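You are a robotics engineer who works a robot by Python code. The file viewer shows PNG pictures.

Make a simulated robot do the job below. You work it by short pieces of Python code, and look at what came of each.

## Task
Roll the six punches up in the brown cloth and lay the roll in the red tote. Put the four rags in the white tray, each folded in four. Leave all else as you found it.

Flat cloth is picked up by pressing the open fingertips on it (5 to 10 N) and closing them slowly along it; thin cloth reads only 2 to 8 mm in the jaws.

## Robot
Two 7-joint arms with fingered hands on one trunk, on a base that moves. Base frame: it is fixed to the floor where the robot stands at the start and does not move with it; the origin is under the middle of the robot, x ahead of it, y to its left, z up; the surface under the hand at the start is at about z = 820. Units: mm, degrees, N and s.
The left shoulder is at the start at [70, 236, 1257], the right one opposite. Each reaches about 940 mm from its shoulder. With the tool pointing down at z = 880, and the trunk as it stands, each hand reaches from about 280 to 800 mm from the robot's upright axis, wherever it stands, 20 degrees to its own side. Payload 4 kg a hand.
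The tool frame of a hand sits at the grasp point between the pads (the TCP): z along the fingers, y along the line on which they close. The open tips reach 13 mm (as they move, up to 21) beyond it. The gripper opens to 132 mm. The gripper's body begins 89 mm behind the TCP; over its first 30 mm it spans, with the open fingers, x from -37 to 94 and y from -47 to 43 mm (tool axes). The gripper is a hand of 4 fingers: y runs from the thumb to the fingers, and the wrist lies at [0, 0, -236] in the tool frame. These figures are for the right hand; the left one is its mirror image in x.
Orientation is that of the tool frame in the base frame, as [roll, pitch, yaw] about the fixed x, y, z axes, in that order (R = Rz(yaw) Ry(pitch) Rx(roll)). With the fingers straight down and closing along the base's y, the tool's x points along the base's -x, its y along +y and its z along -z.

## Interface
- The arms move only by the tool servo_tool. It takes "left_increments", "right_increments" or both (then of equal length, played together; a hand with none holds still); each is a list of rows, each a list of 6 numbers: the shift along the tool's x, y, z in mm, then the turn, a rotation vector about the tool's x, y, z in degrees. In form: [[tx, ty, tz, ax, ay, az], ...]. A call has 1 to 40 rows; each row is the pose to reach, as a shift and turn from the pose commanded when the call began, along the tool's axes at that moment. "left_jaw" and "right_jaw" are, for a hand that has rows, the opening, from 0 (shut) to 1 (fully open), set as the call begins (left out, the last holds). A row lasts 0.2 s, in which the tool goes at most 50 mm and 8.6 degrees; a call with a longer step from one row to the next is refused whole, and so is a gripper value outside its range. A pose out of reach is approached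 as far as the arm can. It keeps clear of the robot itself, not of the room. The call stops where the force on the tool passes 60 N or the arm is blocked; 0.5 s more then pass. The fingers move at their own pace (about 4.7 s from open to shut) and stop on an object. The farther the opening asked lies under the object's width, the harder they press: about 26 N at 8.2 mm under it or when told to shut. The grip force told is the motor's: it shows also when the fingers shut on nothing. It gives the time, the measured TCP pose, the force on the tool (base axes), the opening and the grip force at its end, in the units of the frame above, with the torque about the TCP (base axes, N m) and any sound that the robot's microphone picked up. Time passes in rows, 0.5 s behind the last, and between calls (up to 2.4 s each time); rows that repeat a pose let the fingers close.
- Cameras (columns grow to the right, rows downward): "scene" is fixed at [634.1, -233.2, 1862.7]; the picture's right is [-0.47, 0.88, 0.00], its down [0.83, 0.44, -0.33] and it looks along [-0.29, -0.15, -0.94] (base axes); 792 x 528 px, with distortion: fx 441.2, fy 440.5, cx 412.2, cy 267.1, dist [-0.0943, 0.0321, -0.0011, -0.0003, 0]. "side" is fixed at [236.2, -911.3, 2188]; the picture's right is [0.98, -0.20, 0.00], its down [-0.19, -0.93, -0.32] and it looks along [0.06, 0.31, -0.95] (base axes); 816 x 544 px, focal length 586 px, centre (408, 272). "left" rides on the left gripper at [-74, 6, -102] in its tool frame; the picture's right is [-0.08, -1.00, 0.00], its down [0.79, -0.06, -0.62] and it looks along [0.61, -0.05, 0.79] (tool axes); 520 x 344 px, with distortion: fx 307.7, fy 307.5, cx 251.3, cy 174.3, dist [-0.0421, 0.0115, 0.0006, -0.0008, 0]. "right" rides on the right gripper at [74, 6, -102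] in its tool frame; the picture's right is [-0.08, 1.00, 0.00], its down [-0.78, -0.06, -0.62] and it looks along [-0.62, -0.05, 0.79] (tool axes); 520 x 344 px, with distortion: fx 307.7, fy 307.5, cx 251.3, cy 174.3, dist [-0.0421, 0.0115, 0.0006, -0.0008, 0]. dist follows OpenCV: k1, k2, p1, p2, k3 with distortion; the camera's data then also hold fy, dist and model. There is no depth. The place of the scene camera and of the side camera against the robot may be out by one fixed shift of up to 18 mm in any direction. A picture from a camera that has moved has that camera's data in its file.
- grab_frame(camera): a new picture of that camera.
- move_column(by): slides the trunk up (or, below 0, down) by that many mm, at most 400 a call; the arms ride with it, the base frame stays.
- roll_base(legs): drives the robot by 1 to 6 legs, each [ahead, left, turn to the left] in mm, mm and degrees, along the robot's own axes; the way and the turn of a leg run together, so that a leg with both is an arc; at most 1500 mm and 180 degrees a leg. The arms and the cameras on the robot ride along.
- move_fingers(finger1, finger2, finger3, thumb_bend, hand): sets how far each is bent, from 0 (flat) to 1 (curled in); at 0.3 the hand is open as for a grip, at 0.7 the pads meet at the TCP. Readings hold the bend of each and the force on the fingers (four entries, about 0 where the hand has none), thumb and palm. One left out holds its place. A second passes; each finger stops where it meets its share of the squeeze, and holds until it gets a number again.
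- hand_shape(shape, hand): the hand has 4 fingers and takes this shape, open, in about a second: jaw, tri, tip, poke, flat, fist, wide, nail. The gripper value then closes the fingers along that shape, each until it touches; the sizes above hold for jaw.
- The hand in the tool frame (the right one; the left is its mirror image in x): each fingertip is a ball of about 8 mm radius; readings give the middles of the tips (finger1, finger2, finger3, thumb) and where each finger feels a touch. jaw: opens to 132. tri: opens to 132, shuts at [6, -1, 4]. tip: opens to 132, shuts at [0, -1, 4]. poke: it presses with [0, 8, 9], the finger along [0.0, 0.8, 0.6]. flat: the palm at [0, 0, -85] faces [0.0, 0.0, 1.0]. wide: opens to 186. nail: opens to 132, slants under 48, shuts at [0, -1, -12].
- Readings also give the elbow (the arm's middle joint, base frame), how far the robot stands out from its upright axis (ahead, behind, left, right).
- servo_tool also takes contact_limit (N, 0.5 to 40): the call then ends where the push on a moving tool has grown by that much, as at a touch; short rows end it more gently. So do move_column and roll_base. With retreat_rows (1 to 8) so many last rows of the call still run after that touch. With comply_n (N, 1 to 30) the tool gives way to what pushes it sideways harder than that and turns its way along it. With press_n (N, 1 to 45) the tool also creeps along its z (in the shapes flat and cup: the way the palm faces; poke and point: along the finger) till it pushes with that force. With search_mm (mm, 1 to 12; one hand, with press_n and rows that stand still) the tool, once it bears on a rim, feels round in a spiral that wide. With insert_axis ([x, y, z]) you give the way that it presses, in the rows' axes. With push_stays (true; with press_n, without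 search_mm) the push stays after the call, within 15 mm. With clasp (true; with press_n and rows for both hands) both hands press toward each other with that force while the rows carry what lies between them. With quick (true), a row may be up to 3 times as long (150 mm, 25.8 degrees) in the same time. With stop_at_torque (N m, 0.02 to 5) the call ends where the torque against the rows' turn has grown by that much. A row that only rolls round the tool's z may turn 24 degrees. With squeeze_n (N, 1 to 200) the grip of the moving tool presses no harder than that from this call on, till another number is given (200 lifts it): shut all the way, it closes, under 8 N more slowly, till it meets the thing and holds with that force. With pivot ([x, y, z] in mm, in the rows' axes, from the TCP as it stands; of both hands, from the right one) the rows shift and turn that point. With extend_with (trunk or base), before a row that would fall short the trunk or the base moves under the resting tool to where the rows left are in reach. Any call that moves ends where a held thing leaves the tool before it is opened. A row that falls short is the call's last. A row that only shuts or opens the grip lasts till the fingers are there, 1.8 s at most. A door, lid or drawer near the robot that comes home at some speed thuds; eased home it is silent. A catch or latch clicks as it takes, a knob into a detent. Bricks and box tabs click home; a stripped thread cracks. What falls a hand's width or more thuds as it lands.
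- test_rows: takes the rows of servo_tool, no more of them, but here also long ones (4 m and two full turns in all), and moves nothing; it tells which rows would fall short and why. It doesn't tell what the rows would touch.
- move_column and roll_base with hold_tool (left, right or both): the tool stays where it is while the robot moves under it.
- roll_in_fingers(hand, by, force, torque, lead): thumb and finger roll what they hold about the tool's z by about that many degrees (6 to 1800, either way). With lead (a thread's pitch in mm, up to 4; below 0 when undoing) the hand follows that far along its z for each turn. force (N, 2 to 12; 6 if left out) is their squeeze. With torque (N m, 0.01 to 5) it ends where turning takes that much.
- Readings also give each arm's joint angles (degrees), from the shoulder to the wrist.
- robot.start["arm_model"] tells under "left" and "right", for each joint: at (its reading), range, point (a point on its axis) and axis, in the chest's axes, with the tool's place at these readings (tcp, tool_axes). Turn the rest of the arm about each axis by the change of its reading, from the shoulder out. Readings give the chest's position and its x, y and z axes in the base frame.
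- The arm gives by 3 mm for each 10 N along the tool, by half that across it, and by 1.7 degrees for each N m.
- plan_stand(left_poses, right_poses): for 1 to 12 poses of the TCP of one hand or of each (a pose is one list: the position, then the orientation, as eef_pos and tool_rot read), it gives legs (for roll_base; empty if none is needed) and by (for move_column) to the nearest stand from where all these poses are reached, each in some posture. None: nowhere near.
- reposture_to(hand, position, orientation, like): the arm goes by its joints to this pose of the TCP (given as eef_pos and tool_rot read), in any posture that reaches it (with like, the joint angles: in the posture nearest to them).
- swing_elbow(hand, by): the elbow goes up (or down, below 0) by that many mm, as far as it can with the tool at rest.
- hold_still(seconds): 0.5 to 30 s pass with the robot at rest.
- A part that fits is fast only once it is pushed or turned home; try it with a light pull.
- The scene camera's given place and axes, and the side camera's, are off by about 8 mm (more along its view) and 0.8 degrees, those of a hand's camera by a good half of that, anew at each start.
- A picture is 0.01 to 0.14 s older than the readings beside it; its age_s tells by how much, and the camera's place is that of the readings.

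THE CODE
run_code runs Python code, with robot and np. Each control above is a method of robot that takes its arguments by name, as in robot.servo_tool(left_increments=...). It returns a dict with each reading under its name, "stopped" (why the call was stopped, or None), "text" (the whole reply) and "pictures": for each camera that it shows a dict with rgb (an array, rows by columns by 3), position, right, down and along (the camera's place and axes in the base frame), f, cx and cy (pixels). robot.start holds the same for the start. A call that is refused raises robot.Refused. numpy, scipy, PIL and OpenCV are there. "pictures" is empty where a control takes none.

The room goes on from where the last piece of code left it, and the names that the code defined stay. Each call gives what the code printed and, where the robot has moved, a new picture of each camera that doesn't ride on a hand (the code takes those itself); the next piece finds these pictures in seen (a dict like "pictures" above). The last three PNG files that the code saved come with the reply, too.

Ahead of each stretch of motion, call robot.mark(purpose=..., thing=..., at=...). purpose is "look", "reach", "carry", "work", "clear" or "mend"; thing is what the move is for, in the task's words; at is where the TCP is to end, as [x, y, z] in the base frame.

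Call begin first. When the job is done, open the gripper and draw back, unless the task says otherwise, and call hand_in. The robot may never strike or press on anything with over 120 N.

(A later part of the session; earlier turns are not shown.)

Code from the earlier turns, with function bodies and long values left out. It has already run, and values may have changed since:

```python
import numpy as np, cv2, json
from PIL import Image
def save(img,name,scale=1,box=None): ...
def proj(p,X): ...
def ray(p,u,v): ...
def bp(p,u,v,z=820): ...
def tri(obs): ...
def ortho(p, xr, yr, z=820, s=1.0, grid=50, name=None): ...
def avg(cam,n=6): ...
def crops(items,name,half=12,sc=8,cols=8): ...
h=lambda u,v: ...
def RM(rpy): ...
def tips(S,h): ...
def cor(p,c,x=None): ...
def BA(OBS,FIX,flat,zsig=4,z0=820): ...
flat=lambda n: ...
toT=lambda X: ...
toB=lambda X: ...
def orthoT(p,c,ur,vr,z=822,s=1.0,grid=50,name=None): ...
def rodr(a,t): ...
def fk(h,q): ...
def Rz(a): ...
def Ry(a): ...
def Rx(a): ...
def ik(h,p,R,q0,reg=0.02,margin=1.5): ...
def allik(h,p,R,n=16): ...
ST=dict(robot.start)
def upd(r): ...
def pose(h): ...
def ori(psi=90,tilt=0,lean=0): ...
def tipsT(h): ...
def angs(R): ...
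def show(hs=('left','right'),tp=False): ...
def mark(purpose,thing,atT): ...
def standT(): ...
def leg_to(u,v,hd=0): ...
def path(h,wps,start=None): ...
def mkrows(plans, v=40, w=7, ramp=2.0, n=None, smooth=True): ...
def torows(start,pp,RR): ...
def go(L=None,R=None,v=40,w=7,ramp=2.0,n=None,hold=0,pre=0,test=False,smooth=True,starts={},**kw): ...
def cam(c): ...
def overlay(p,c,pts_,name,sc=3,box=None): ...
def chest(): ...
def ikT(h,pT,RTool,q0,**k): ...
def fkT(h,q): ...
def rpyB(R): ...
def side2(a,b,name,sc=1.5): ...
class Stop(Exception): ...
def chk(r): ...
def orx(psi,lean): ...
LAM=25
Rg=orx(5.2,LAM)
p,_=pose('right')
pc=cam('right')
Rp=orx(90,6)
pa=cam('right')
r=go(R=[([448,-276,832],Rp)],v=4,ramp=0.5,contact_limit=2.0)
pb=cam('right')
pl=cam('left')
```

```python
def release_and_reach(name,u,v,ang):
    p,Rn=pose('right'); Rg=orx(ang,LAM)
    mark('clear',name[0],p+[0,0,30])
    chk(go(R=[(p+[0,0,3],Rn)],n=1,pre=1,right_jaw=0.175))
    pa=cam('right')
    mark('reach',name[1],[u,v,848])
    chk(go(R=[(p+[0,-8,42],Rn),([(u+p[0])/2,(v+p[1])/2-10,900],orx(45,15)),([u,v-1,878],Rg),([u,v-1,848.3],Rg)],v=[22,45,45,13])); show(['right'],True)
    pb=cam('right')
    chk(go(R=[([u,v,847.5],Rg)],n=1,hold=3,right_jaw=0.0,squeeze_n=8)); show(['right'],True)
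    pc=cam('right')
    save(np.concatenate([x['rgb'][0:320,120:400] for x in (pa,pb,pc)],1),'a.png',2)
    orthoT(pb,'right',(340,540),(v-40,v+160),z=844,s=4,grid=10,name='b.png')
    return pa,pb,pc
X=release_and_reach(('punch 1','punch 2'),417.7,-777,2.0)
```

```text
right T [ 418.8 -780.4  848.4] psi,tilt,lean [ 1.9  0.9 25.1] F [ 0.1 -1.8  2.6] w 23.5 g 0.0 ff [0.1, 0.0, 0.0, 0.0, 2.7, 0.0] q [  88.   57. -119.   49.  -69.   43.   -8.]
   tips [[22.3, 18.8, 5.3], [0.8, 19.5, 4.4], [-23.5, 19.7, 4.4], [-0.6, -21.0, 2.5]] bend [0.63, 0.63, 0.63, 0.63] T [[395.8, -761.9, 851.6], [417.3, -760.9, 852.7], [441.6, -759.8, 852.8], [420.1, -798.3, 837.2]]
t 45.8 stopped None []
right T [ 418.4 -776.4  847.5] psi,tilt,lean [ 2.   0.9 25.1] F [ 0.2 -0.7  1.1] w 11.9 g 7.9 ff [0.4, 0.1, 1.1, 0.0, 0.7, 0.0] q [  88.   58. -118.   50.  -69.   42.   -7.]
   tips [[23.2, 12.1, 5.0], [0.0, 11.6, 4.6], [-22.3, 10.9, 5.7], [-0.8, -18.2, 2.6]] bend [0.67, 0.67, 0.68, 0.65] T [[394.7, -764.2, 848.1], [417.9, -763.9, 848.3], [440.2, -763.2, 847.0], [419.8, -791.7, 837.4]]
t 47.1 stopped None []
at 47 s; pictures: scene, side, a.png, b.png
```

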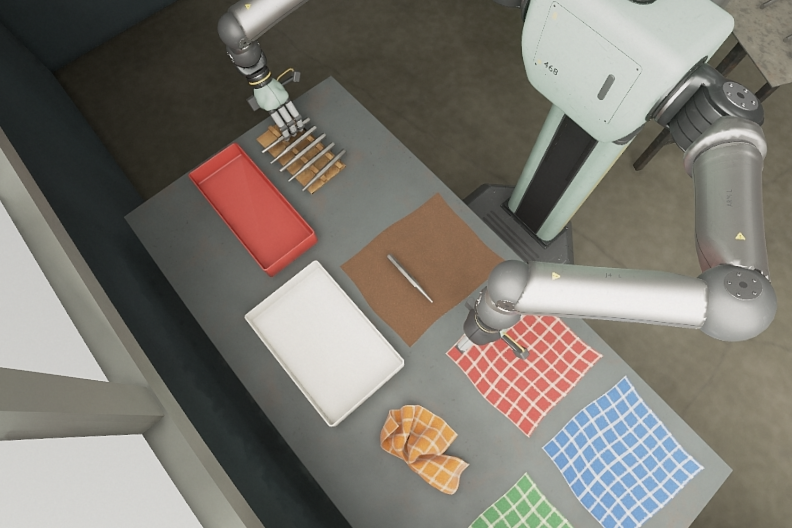

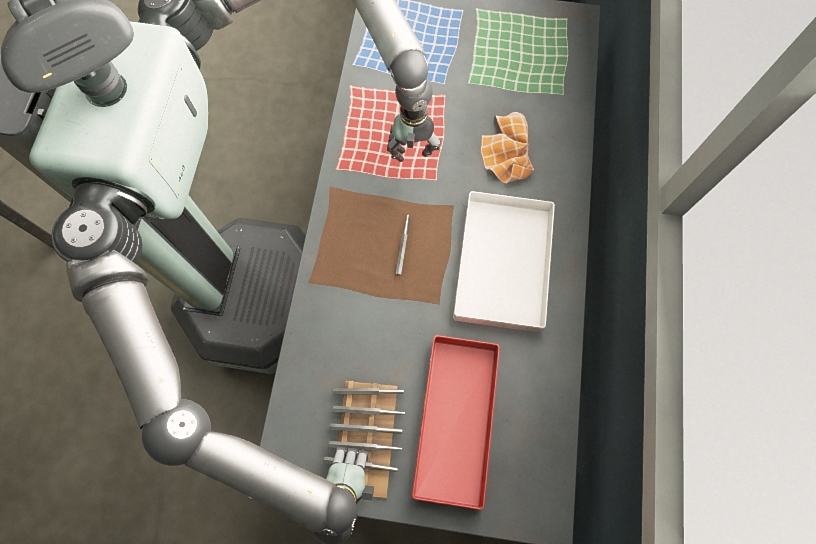

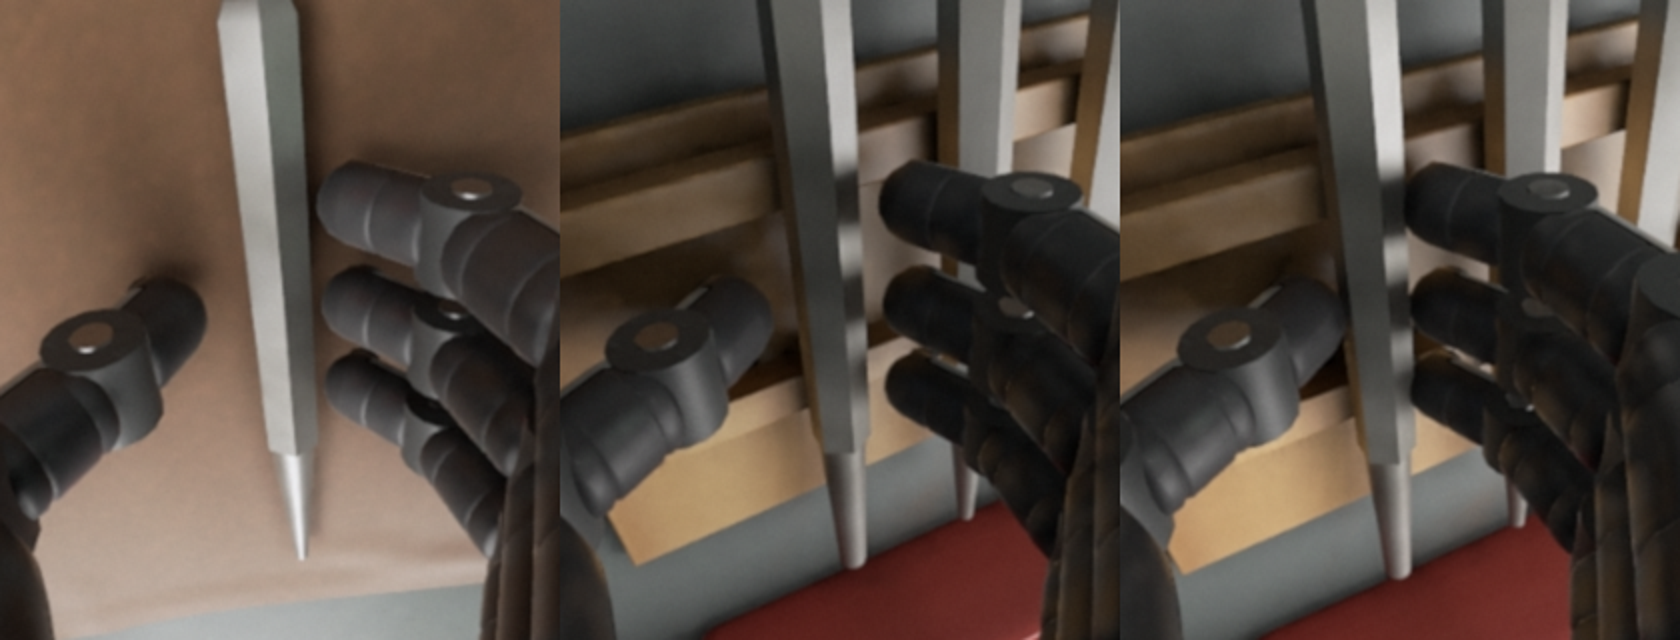

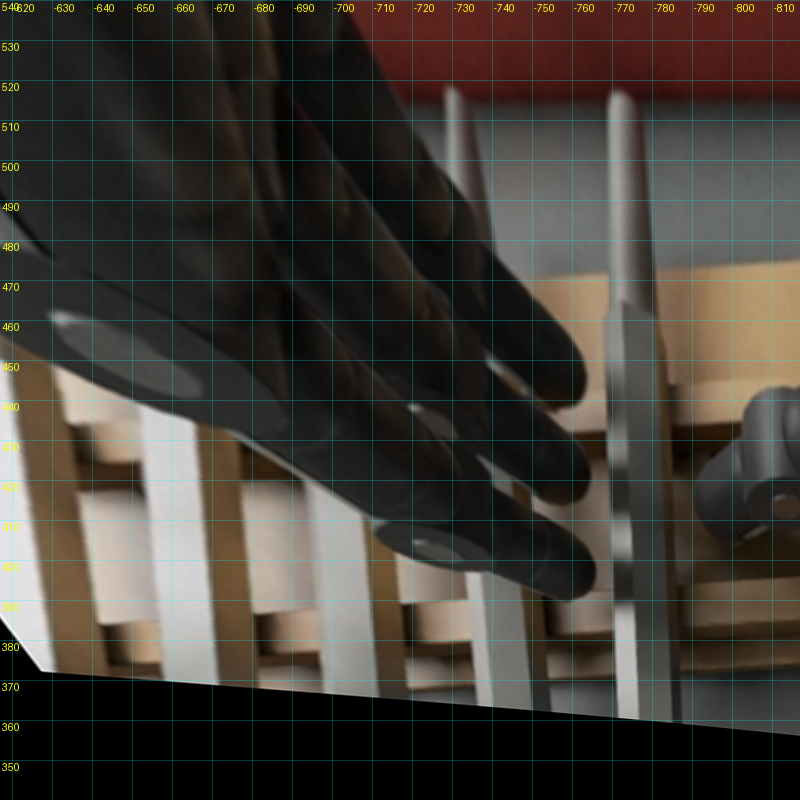

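```python
def cloth_view(name='c.png',z=828,ur=(330,570),vr=(-410,-110),s=2.5,src=None):
    ims=[orthoT(cam(c),c,ur,vr,z=z,s=s,grid=20) for c in (src or ['scene','side'])]
    im=Image.new('RGB',(sum(i.width for i in ims)+10*len(ims),ims[0].height)); x=0
    for i in ims: im.paste(i,(x,0)); x+=i.width+10
    im.save(name)
cloth_view()
p,Rg=pose('right')
mark('carry','punch 2',[414,-272,838])
chk(go(R=[(p+[0,-0.5,1.2],Rg)],n=1,hold=2)); show(['right'],True)
chk(go(R=[(p+[0,-0.5,14],Rg)],v=7,ramp=1)); show(['right'],True)
```

```text
right T [ 418.1 -776.5  848. ] psi,tilt,lean [ 1.9  0.9 25.1] F [ 0.6 -1.2 -1.3] w 11.6 g 7.7 ff [2.0, 1.7, 2.1, 0.1, 6.3, 0.0] q [  88.   58. -118.   51.  -69.   42.   -7.]
   tips [[22.6, 11.0, 5.2], [0.6, 10.9, 4.9], [-22.9, 10.3, 4.5], [0.1, -15.1, 2.8]] bend [0.68, 0.68, 0.69, 0.65] T [[395.1, -765.1, 848.0], [417.1, -764.5, 848.2], [440.6, -764.4, 848.3], [418.5, -788.9, 839.1]]
t 47.8 stopped None []
right T [ 418.3 -776.9  861.1] psi,tilt,lean [ 2.   0.9 25. ] F [ 0.7 -0.9 -1.7] w 11.6 g 7.7 ff [2.0, 1.7, 2.1, 0.0, 6.3, 0.0] q [  91.   59. -120.   53.  -69.   43.   -6.]
   tips [[22.6, 11.0, 5.2], [0.6, 10.9, 4.9], [-22.9, 10.3, 4.5], [0.1, -15.1, 2.8]] bend [0.68, 0.68, 0.69, 0.65] T [[395.3, -765.6, 861.0], [417.2, -765.0, 861.3], [440.8, -764.8, 861.4], [418.7, -789.4, 852.2]]
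t 48.7 stopped None []
at 49 s; pictures: scene, side, c.png
```

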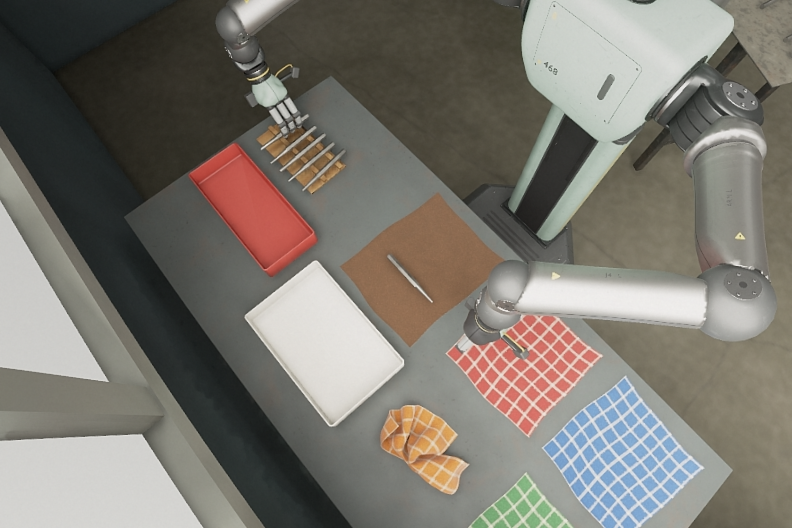

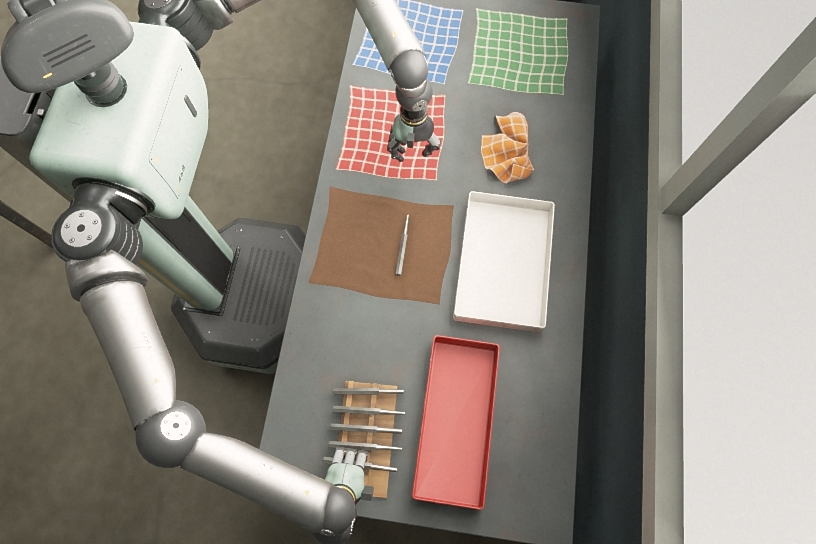

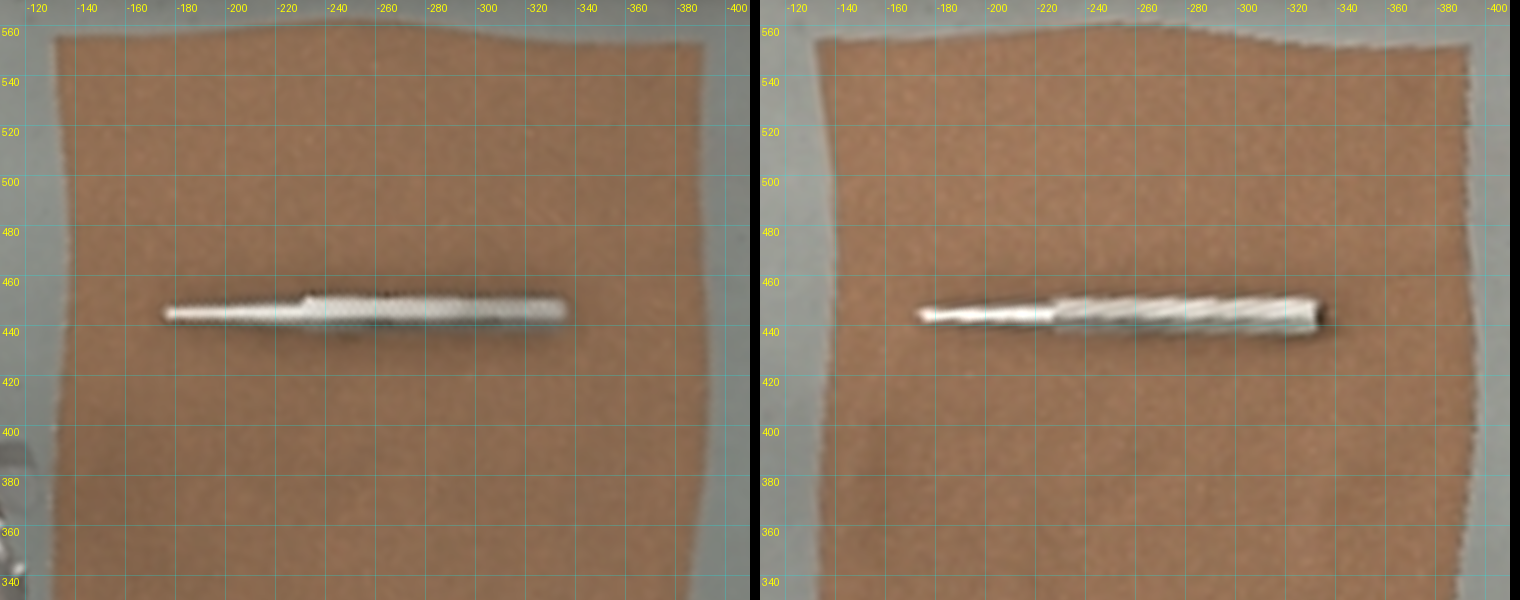

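```python
def carry_to(u,v,z,lean):
    p,Rg=pose('right'); Rp=orx(90,lean)
    chk(go(R=[(p+[0,4,20],Rg),([(u+p[0])/2,(v+p[1])/2-10,902],orx(45,(LAM+lean)/2)),([u,v-6,z+30],Rp),([u,v,z],Rp)],v=[20,45,45,12],hold=1)); show(['right'],True)
carry_to(426.5,-273,842,-24)
pa=cam('right'); pl=cam('left'); side2(pa['rgb'],pl['rgb'],'a.png')
```

```text
right T [ 427.8 -274.1  841.9] psi,tilt,lean [ 90.1 -24.    0.1] F [ 0.2 -0.3 -1.8] w 12.2 g 8.1 ff [2.0, 1.8, 2.2, 0.0, 5.4, 0.1] q [  94.    9. -119.  103.  -63.  -26.    3.]
   tips [[22.6, 11.0, 5.2], [0.6, 10.9, 4.9], [-22.9, 10.3, 4.5], [0.1, -15.1, 2.8]] bend [0.68, 0.68, 0.69, 0.65] T [[419.9, -296.7, 832.6], [419.9, -274.7, 833.0], [420.2, -251.2, 833.6], [442.8, -274.2, 845.5]]
t 53.8 stopped None []
at 54 s; pictures: scene, side, a.png
```

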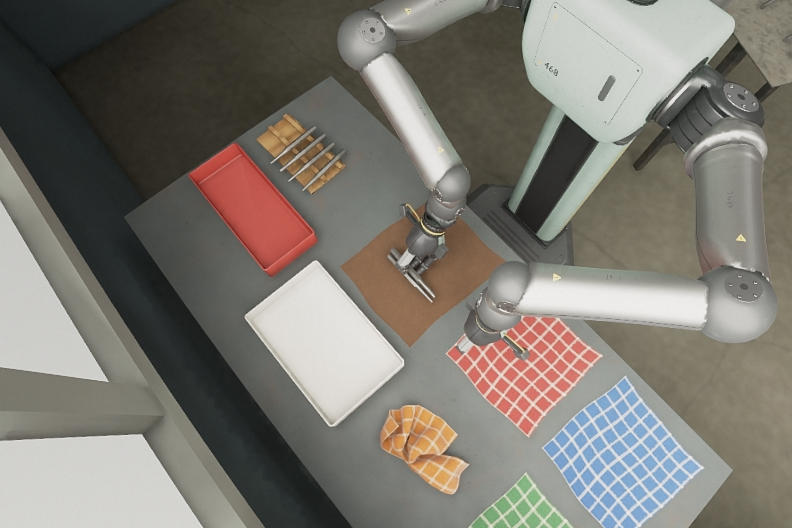

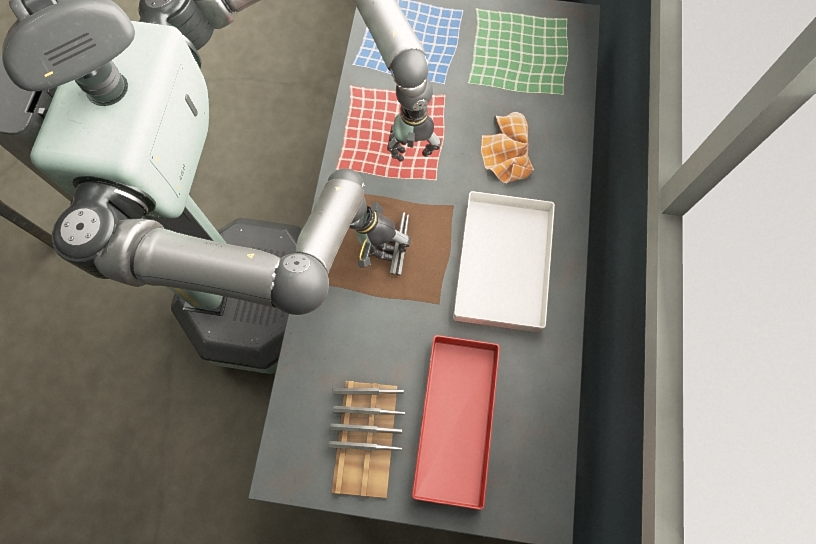

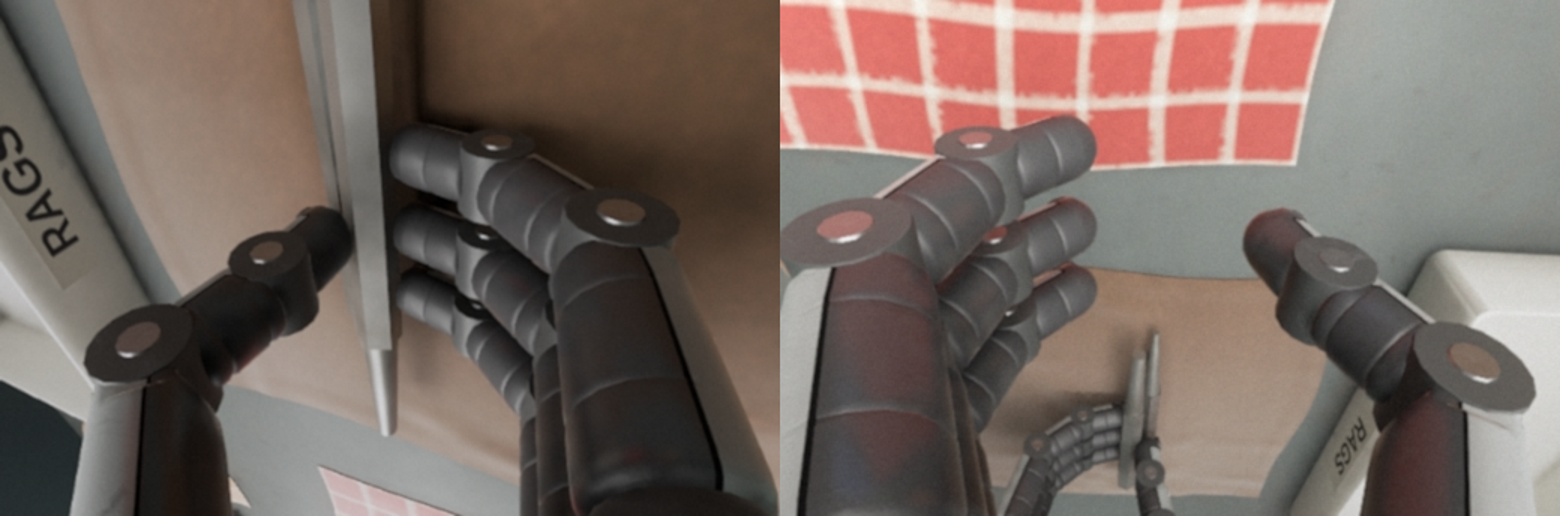

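```python
def release_and_reach(name,u,v,ang,du=0):
    p,Rn=pose('right'); Rg=orx(ang,LAM)
    mark('clear',name[0],p+[0,0,30])
    chk(go(R=[(p+[du,0,0.5],Rn)],n=1,hold=1,right_jaw=0.175))
    pa=cam('right')
    mark('reach',name[1],[u,v,848])
    chk(go(R=[(p+[-4,-8,40],Rn),([(u+p[0])/2,(v+p[1])/2-10,902],orx(45,5)),([u,v-1,880],Rg),([u,v-0.5,850],Rg)],v=[22,45,45,13])); show(['right'],True)
    pb=cam('right')
    chk(go(R=[([u,v,848.3],Rg)],n=3,ramp=0.1,hold=2,right_jaw=0.0,squeeze_n=8)); show(['right'],True)
    pc=cam('right')
    save(np.concatenate([x['rgb'][0:320,120:400] for x in (pa,pb,pc)],1),'a.png',2)
    cloth_view()
    return pa,pb,pc
X=release_and_reach(('punch 2','punch 3'),415.5,-741,4.6,du=-1.5)
```

```text
right T [ 414.3 -740.7  850.9] psi,tilt,lean [ 4.2  1.9 25. ] F [ 0.3 -0.8 -0.1] w 23.8 g 0.1 ff [0.0, 0.0, 0.0, 0.0, 0.0, 0.0] q [  91.   61. -118.   62.  -66.   38.   -1.]
   tips [[22.6, 18.7, 5.1], [-0.1, 19.4, 5.1], [-22.1, 19.2, 4.9], [-0.2, -22.3, 3.3]] bend [0.63, 0.63, 0.63, 0.62] T [[390.3, -723.5, 854.2], [412.8, -721.1, 854.5], [434.8, -719.6, 854.6], [416.0, -759.5, 838.5]]
t 60.1 stopped None []
right T [ 415.3 -741.5  848.4] psi,tilt,lean [ 4.3  2.  25. ] F [ 0.3 -0.3  0.3] w 11.2 g 8.0 ff [2.1, 2.5, 2.3, 0.1, 6.4, 0.0] q [  90.   60. -118.   61.  -66.   38.   -1.]
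   tips [[23.1, 11.5, 4.8], [-0.3, 11.9, 4.6], [-22.7, 12.2, 4.2], [-0.2, -15.0, 2.0]] bend [0.68, 0.68, 0.68, 0.66] T [[391.3, -730.9, 848.9], [414.6, -728.7, 849.3], [436.9, -726.8, 849.8], [416.6, -754.1, 840.2]]
t 61.6 stopped None []
at 62 s; pictures: scene, side, a.png, c.png
```

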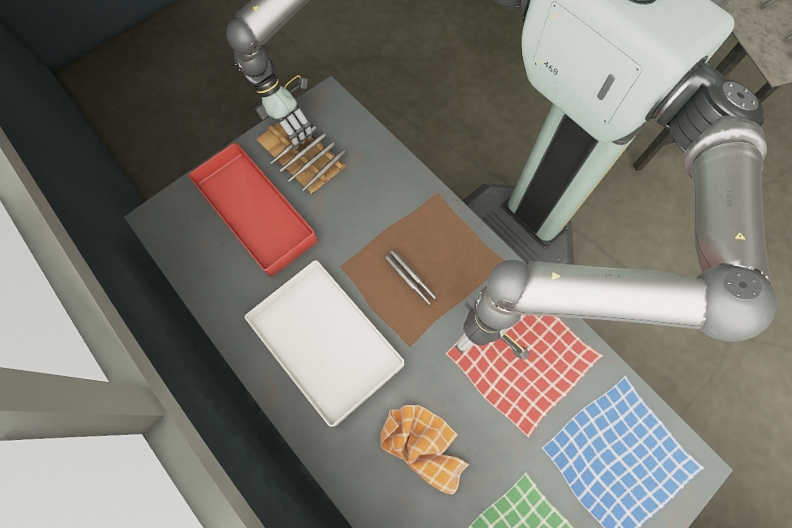

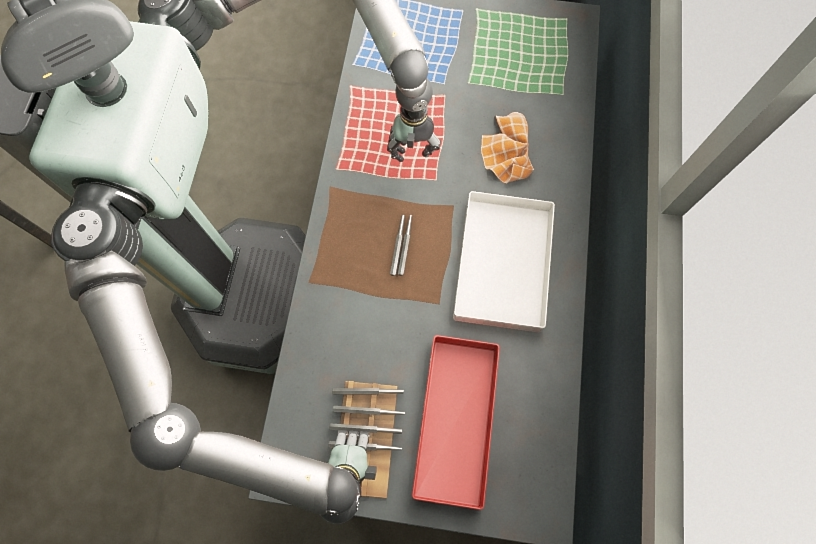

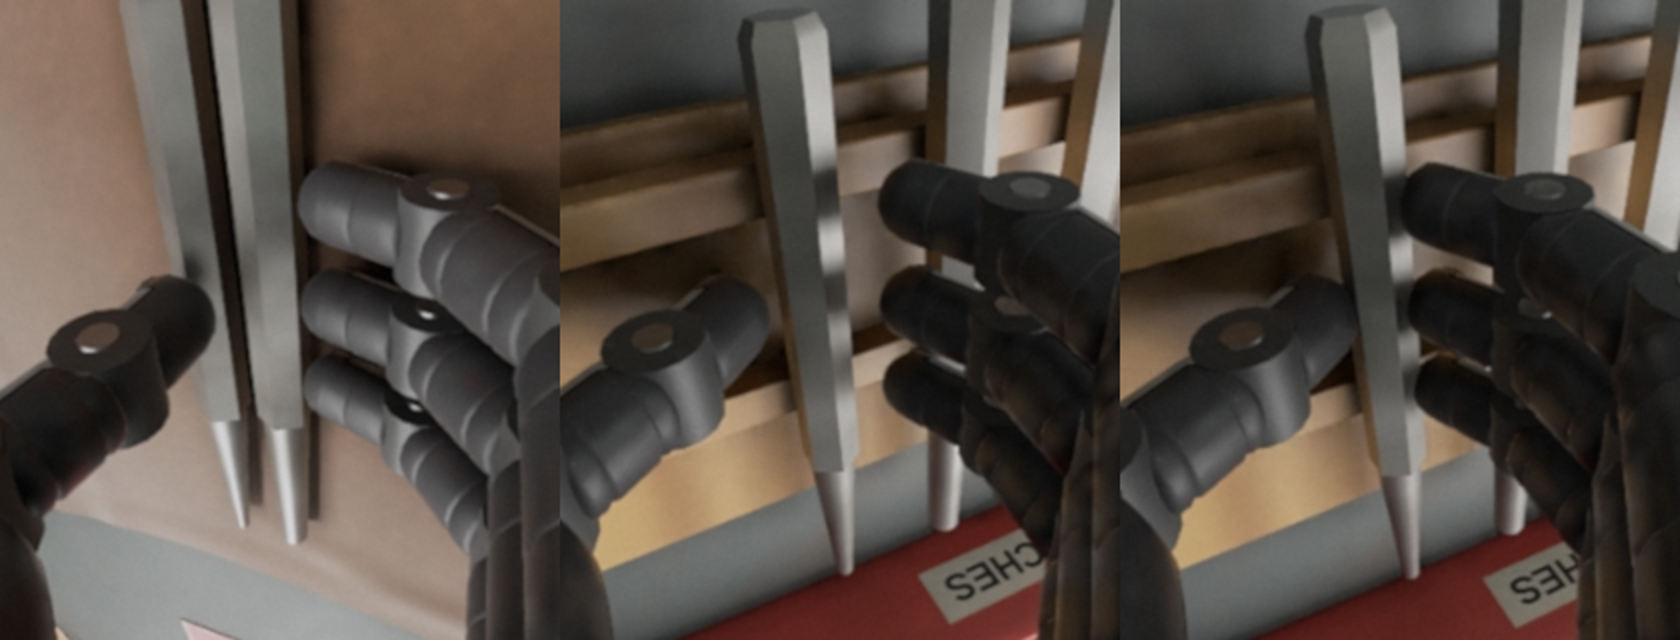

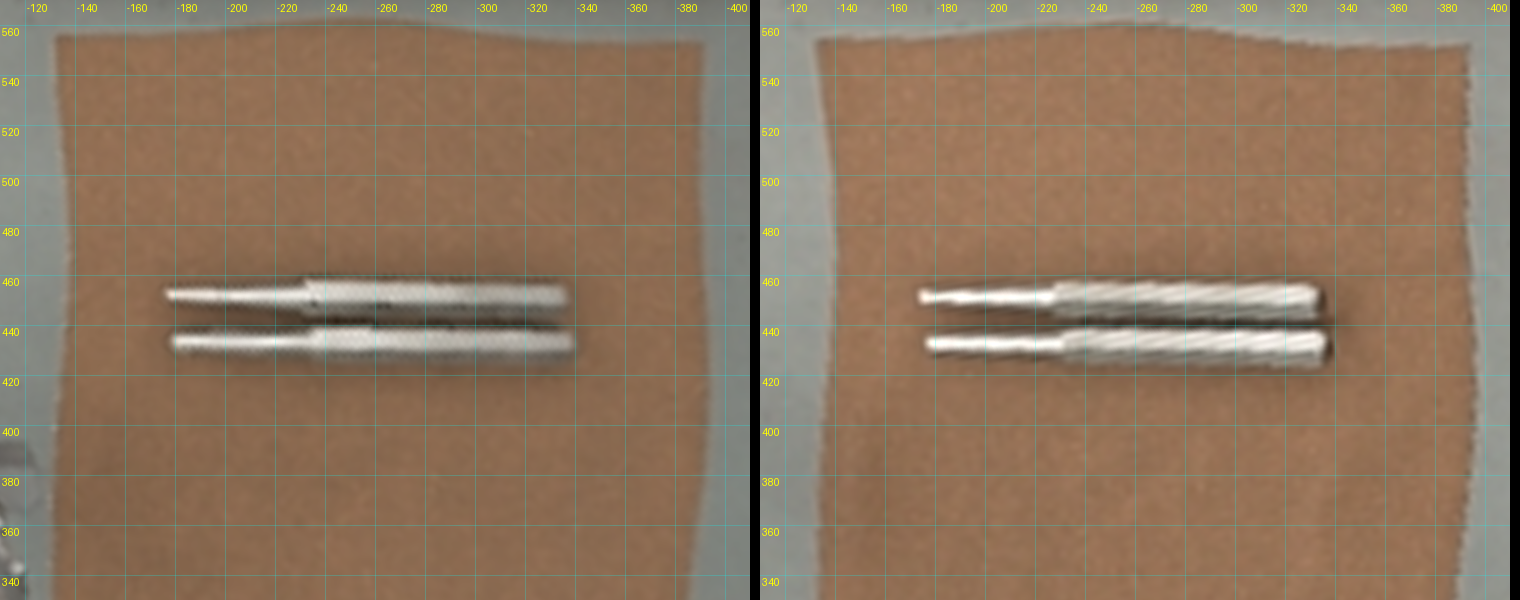

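```python
def carry_to(name,u,v,z,lean):
    p,Rg=pose('right'); Rp=orx(90,lean)
    mark('carry',name,[u,v,z])
    chk(go(R=[(p+[0,0,8],Rg),(p+[0,4,34],Rg),([(u+p[0])/2,(v+p[1])/2-10,904],orx(45,(LAM+lean)/2)),([u,v-6,z+30],Rp),([u,v,z],Rp)],v=[7,20,45,45,12],hold=1)); show(['right'],True)
    if ST['right_width']<7: raise Stop('lost')
carry_to('punch 3',410,-277,841.5,-24)
p,_=pose('right')
X=release_and_reach(('punch 3','punch 4'),413,-703,4.8,du=410-p[0])
```

```text
right T [ 412.3 -276.9  839.5] psi,tilt,lean [ 89.8 -23.7  -0.4] F [-0.1 -0.5 -1.4] w 11.9 g 8.1 ff [2.1, 2.6, 2.3, 0.0, 6.5, 0.0] q [  94.    9. -119.  106.  -64.  -27.    6.]
   tips [[23.1, 11.5, 4.8], [-0.3, 11.9, 4.6], [-22.7, 12.2, 4.2], [-0.2, -15.0, 2.0]] bend [0.68, 0.68, 0.68, 0.65] T [[403.6, -300.0, 830.6], [403.2, -276.6, 830.5], [402.9, -254.2, 830.6], [426.8, -276.7, 843.7]]
t 66.8 stopped None []
right T [ 413.1 -703.5  849.5] psi,tilt,lean [ 4.2  1.9 25.2] F [ 0.6 -0.7 -0.3] w 22.4 g 0.0 ff [0.1, 0.0, 0.0, 0.1, 0.0, 0.1] q [  89.   63. -113.   70.  -65.   32.    5.]
   tips [[23.0, 19.3, 4.1], [0.4, 19.1, 4.9], [-22.3, 20.5, 4.5], [-0.6, -20.9, 3.7]] bend [0.63, 0.63, 0.63, 0.64] T [[388.7, -686.3, 854.0], [411.2, -684.3, 853.2], [433.7, -681.4, 854.2], [415.2, -720.8, 837.2]]
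t 73.4 stopped None []
right T [ 412.8 -703.   849.1] psi,tilt,lean [ 4.6  2.1 24.5] F [ 0.7 -0.5  0.1] w 12.6 g 7.9 ff [1.8, 1.8, 1.9, 0.0, 5.0, 0.1] q [  89.   63. -113.   71.  -65.   32.    5.]
   tips [[22.1, 13.4, 5.5], [-0.3, 11.4, 5.0], [-22.9, 11.3, 5.0], [0.1, -16.2, 2.7]] bend [0.67, 0.68, 0.69, 0.65] T [[389.5, -690.6, 849.7], [411.9, -690.6, 849.3], [434.5, -688.7, 849.3], [413.9, -716.6, 839.9]]
t 74.8 stopped None []
at 75 s; pictures: scene, side, a.png, c.png
```

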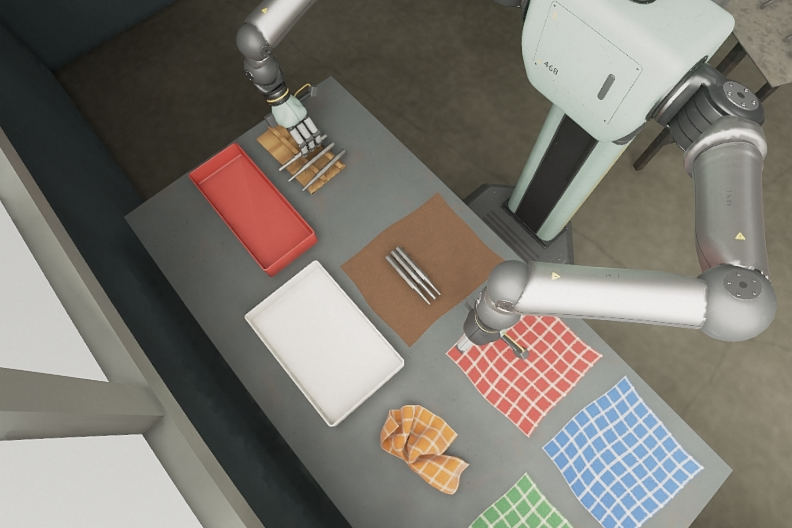

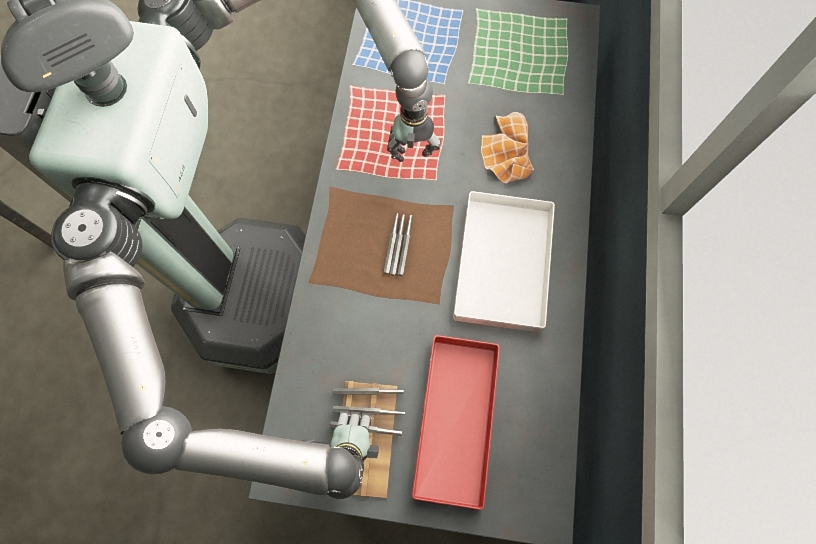

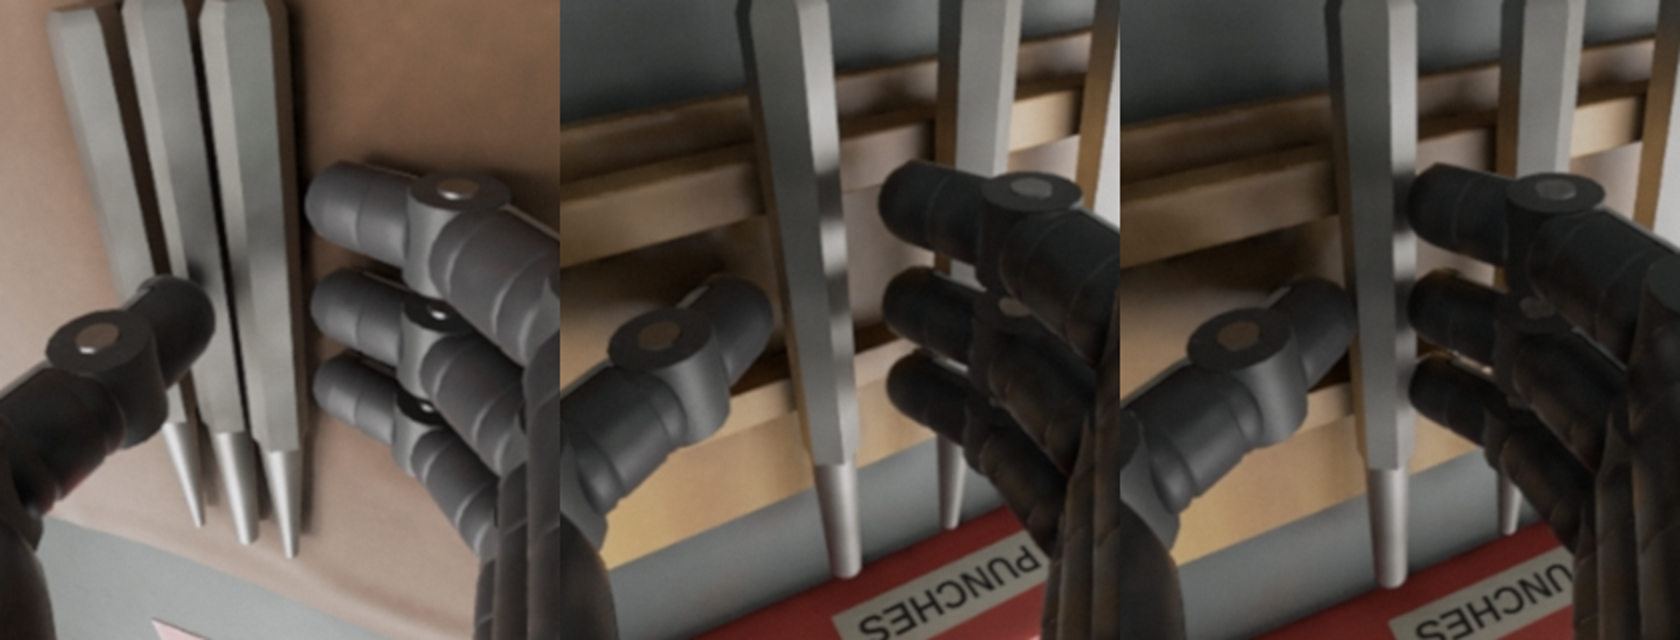

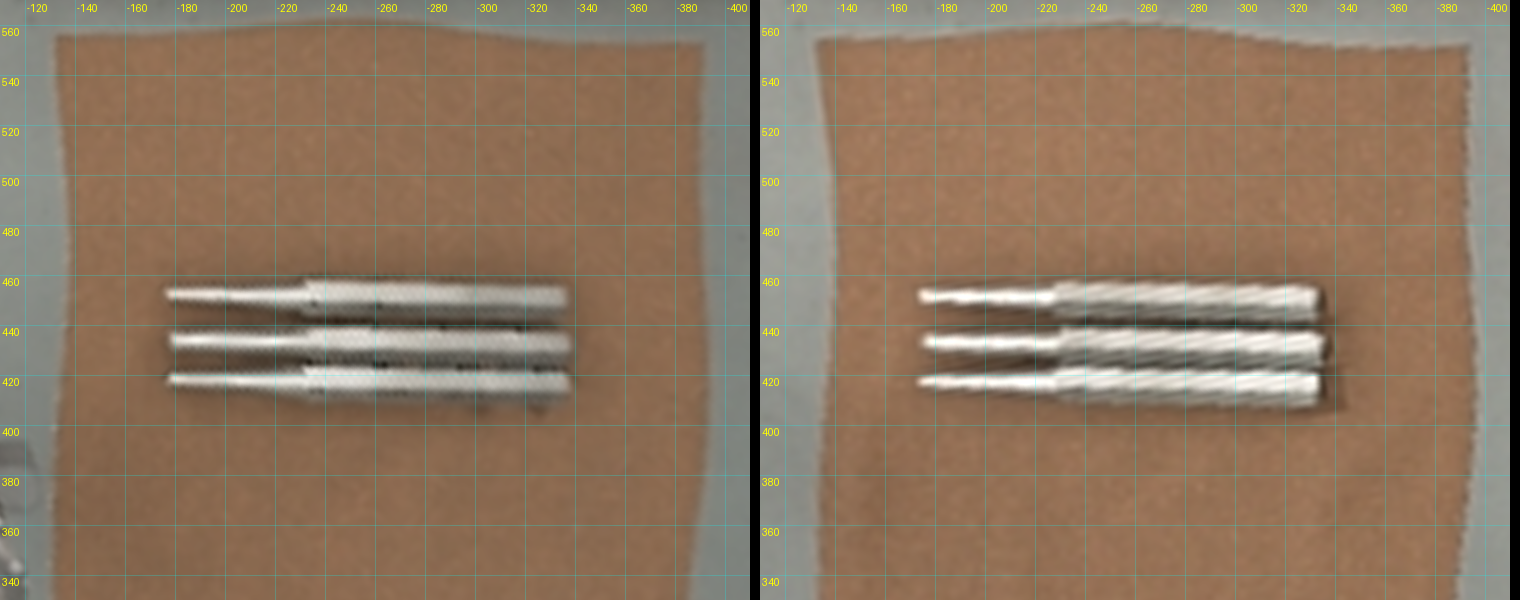

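```python
carry_to('punch 4',441.5,-275,848.5,4)
p,_=pose('right')
r=go(R=[([441.5,-275,846],orx(90,4))],n=1,contact_limit=2.0); show(['right'],True)
p,_=pose('right')
X=release_and_reach(('punch 4','punch 5'),410,-665,4.7)
```

```text
right T [ 442.6 -274.9  849.1] psi,tilt,lean [89.8  3.8  0.1] F [-0.4 -0.1 -1.5] w 12.2 g 8.4 ff [2.1, 1.9, 2.0, 0.0, 6.2, 0.0] q [  95.    5. -118.   77.  -65.   14.  -17.]
   tips [[23.9, 11.6, 4.4], [-0.4, 11.1, 5.1], [-22.9, 10.2, 4.8], [0.1, -16.2, 2.7]] bend [0.68, 0.68, 0.69, 0.65] T [[430.6, -298.8, 845.4], [431.2, -274.5, 844.7], [432.2, -252.0, 845.0], [458.6, -275.1, 845.3]]
t 79.7 stopped None []
right T [ 441.5 -274.8  847. ] psi,tilt,lean [89.8  3.8  0.1] F [-0.4 -0.  -0.7] w 12.2 g 8.2 ff [1.9, 2.2, 2.5, 0.0, 6.2, 0.0] q [  95.    5. -118.   77.  -65.   14.  -17.]
   tips [[23.9, 11.6, 4.4], [-0.4, 11.1, 5.1], [-22.9, 10.2, 4.8], [0.1, -16.2, 2.7]] bend [0.68, 0.68, 0.69, 0.65] T [[429.5, -298.7, 843.3], [430.1, -274.4, 842.6], [431.1, -251.9, 842.9], [457.5, -274.9, 843.2]]
t 80.7 stopped stopped in row 1 (right hand): the force on the tool changed by as much as was asked; the commanded pose now lies on the row's line, as far along as the tool got []
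right T [ 411.3 -667.   850.7] psi,tilt,lean [ 4.5  2.4 25. ] F [ 0.7 -0.6 -0.2] w 23.5 g 0.1 ff [0.0, 0.1, 0.0, 0.0, 0.1, 0.0] q [  90.   63. -112.   77.  -63.   29.   11.]
   tips [[23.4, 18.7, 5.7], [-0.5, 19.2, 3.8], [-23.1, 20.5, 4.8], [0.0, -20.7, 3.5]] bend [0.63, 0.63, 0.63, 0.63] T [[386.2, -649.8, 853.6], [410.1, -648.1, 855.4], [432.5, -644.5, 854.9], [412.7, -684.2, 838.7]]
t 86.6 stopped None []
right T [ 409.5 -663.3  848.2] psi,tilt,lean [ 4.2  2.1 24.7] F [ 0.9 -1.3  0.7] w 9.2 g 7.8 ff [3.1, 2.8, 2.7, 0.0, 8.5, 0.1] q [  89.   64. -112.   79.  -62.   28.   13.]
   tips [[23.6, 12.3, 5.8], [0.0, 11.7, 5.3], [-23.2, 11.7, 5.8], [0.1, -15.2, 3.6]] bend [0.68, 0.68, 0.67, 0.66] T [[384.9, -651.7, 848.1], [408.4, -650.5, 848.3], [431.5, -648.4, 847.8], [410.4, -675.6, 838.6]]
t 88.7 stopped None []
at 89 s; pictures: scene, side, a.png, c.png
```

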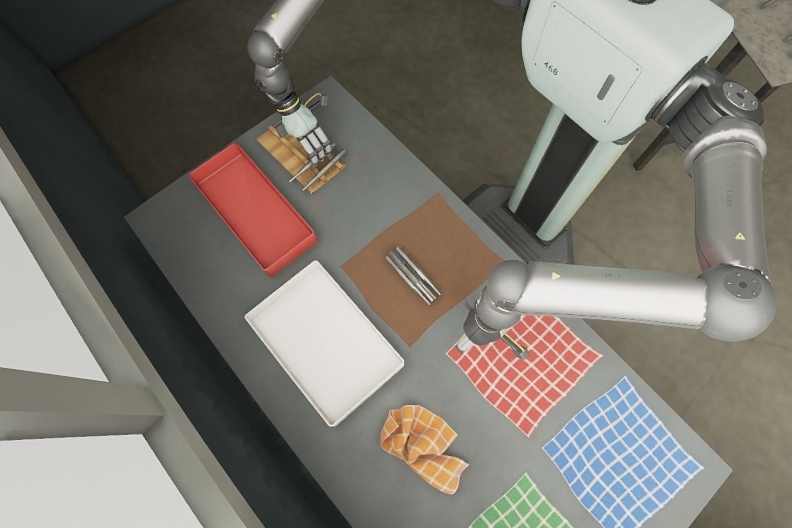

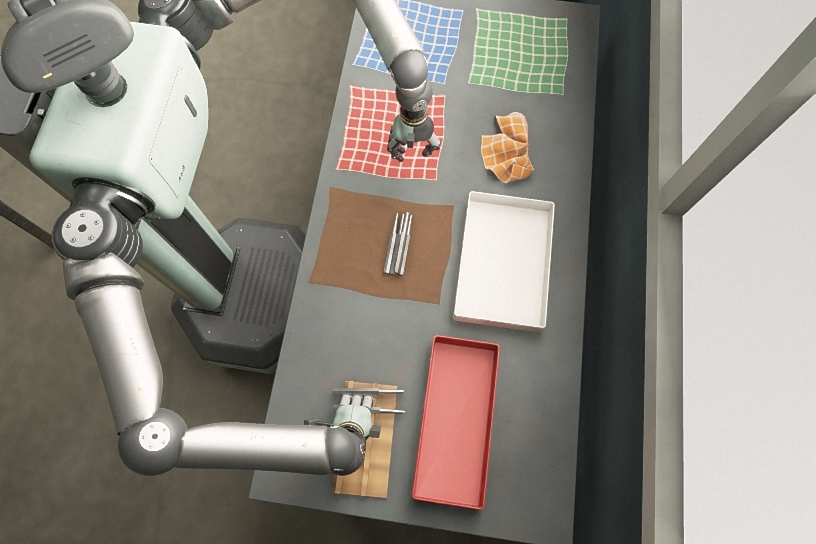

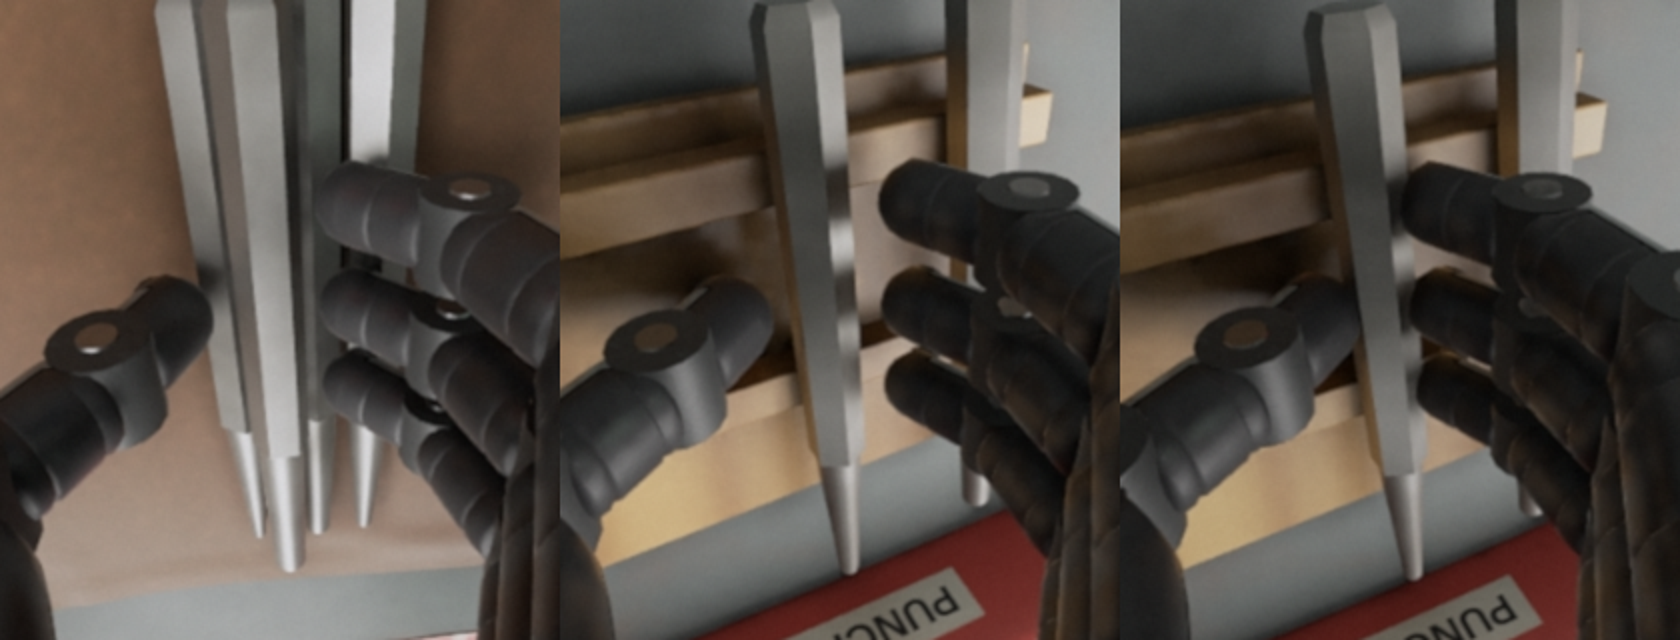

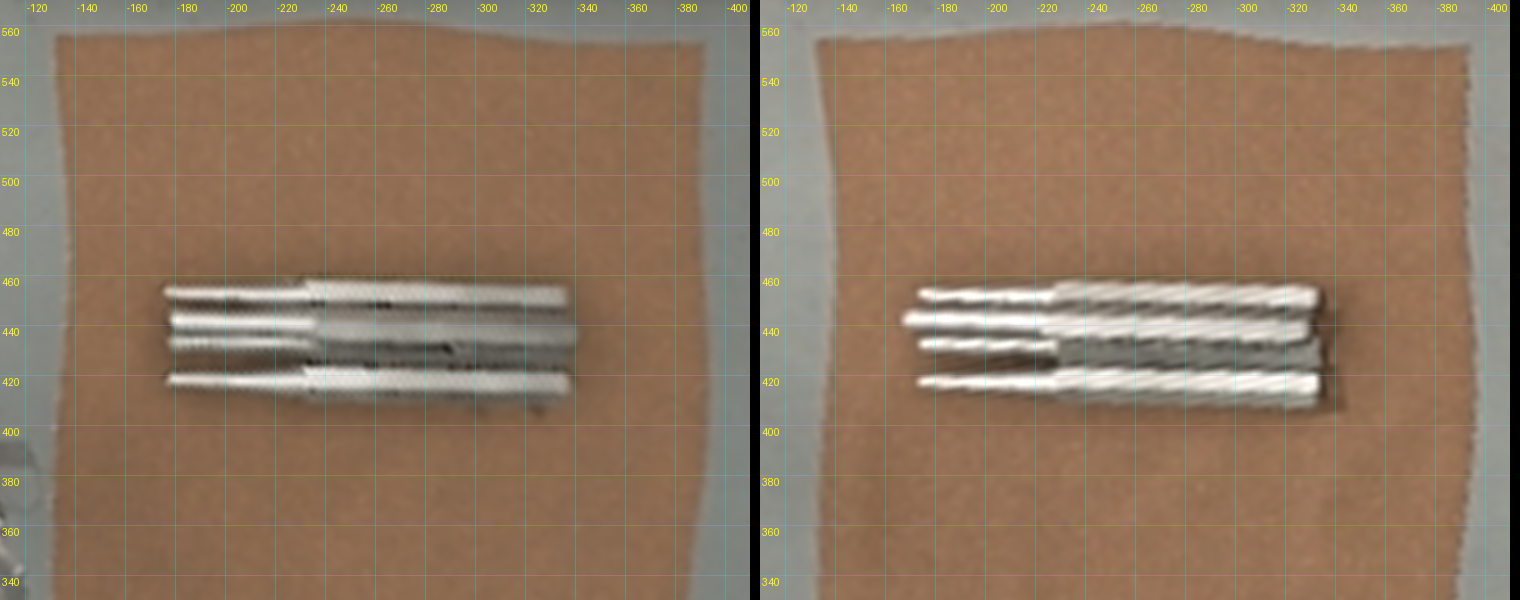

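```python
carry_to('punch 5',419,-277,850.5,-24)
p,_=pose('right')
X=release_and_reach(('punch 5','punch 6'),406.5,-623.3,8.9,du=419-p[0])
```

```text
right T [ 421.2 -276.9  851.2] psi,tilt,lean [ 89.9 -24.1   0.1] F [ 0.   0.  -0.8] w 9.9 g 8.0 ff [3.3, 3.4, 3.2, 0.0, 8.4, 0.1] q [  96.    9. -118.  106.  -64.  -26.    5.]
   tips [[22.3, 11.0, 4.1], [0.0, 11.7, 5.3], [-23.2, 11.7, 5.8], [0.1, -15.2, 3.6]] bend [0.68, 0.68, 0.67, 0.66] T [[412.8, -299.2, 842.9], [412.7, -276.9, 841.6], [412.9, -253.7, 841.2], [436.5, -277.0, 854.1]]
t 94.2 stopped None []
right T [ 406.  -623.5  848.7] psi,tilt,lean [ 7.8  3.8 24.7] F [ 0.6 -1.3  0.6] w 23.1 g 0.1 ff [0.0, 0.1, 0.1, 0.1, 0.6, 0.0] q [  89.   62. -111.   83.  -62.   26.   15.]
   tips [[23.1, 20.5, 5.0], [-0.2, 19.7, 6.6], [-22.7, 20.2, 5.9], [-0.2, -20.9, 2.7]] bend [0.63, 0.63, 0.63, 0.63] T [[380.1, -606.6, 852.9], [403.1, -603.1, 851.0], [425.3, -599.5, 851.8], [408.9, -641.1, 837.4]]
t 101.0 stopped None []
right T [ 406.  -623.4  848.2] psi,tilt,lean [ 7.8  3.8 24.7] F [ 0.8 -1.1  0. ] w 9.9 g 7.7 ff [1.9, 2.6, 2.3, 0.0, 7.1, 0.0] q [  89.   62. -111.   83.  -62.   26.   15.]
   tips [[23.0, 12.3, 4.4], [0.1, 11.3, 6.5], [-23.2, 10.6, 5.0], [0.2, -15.1, 3.1]] bend [0.67, 0.68, 0.68, 0.66] T [[381.3, -614.1, 849.5], [403.9, -610.6, 847.1], [427.1, -608.3, 848.1], [407.6, -635.7, 839.0]]
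t 102.4 stopped None []
at 102 s; pictures: scene, side, a.png, c.png
```

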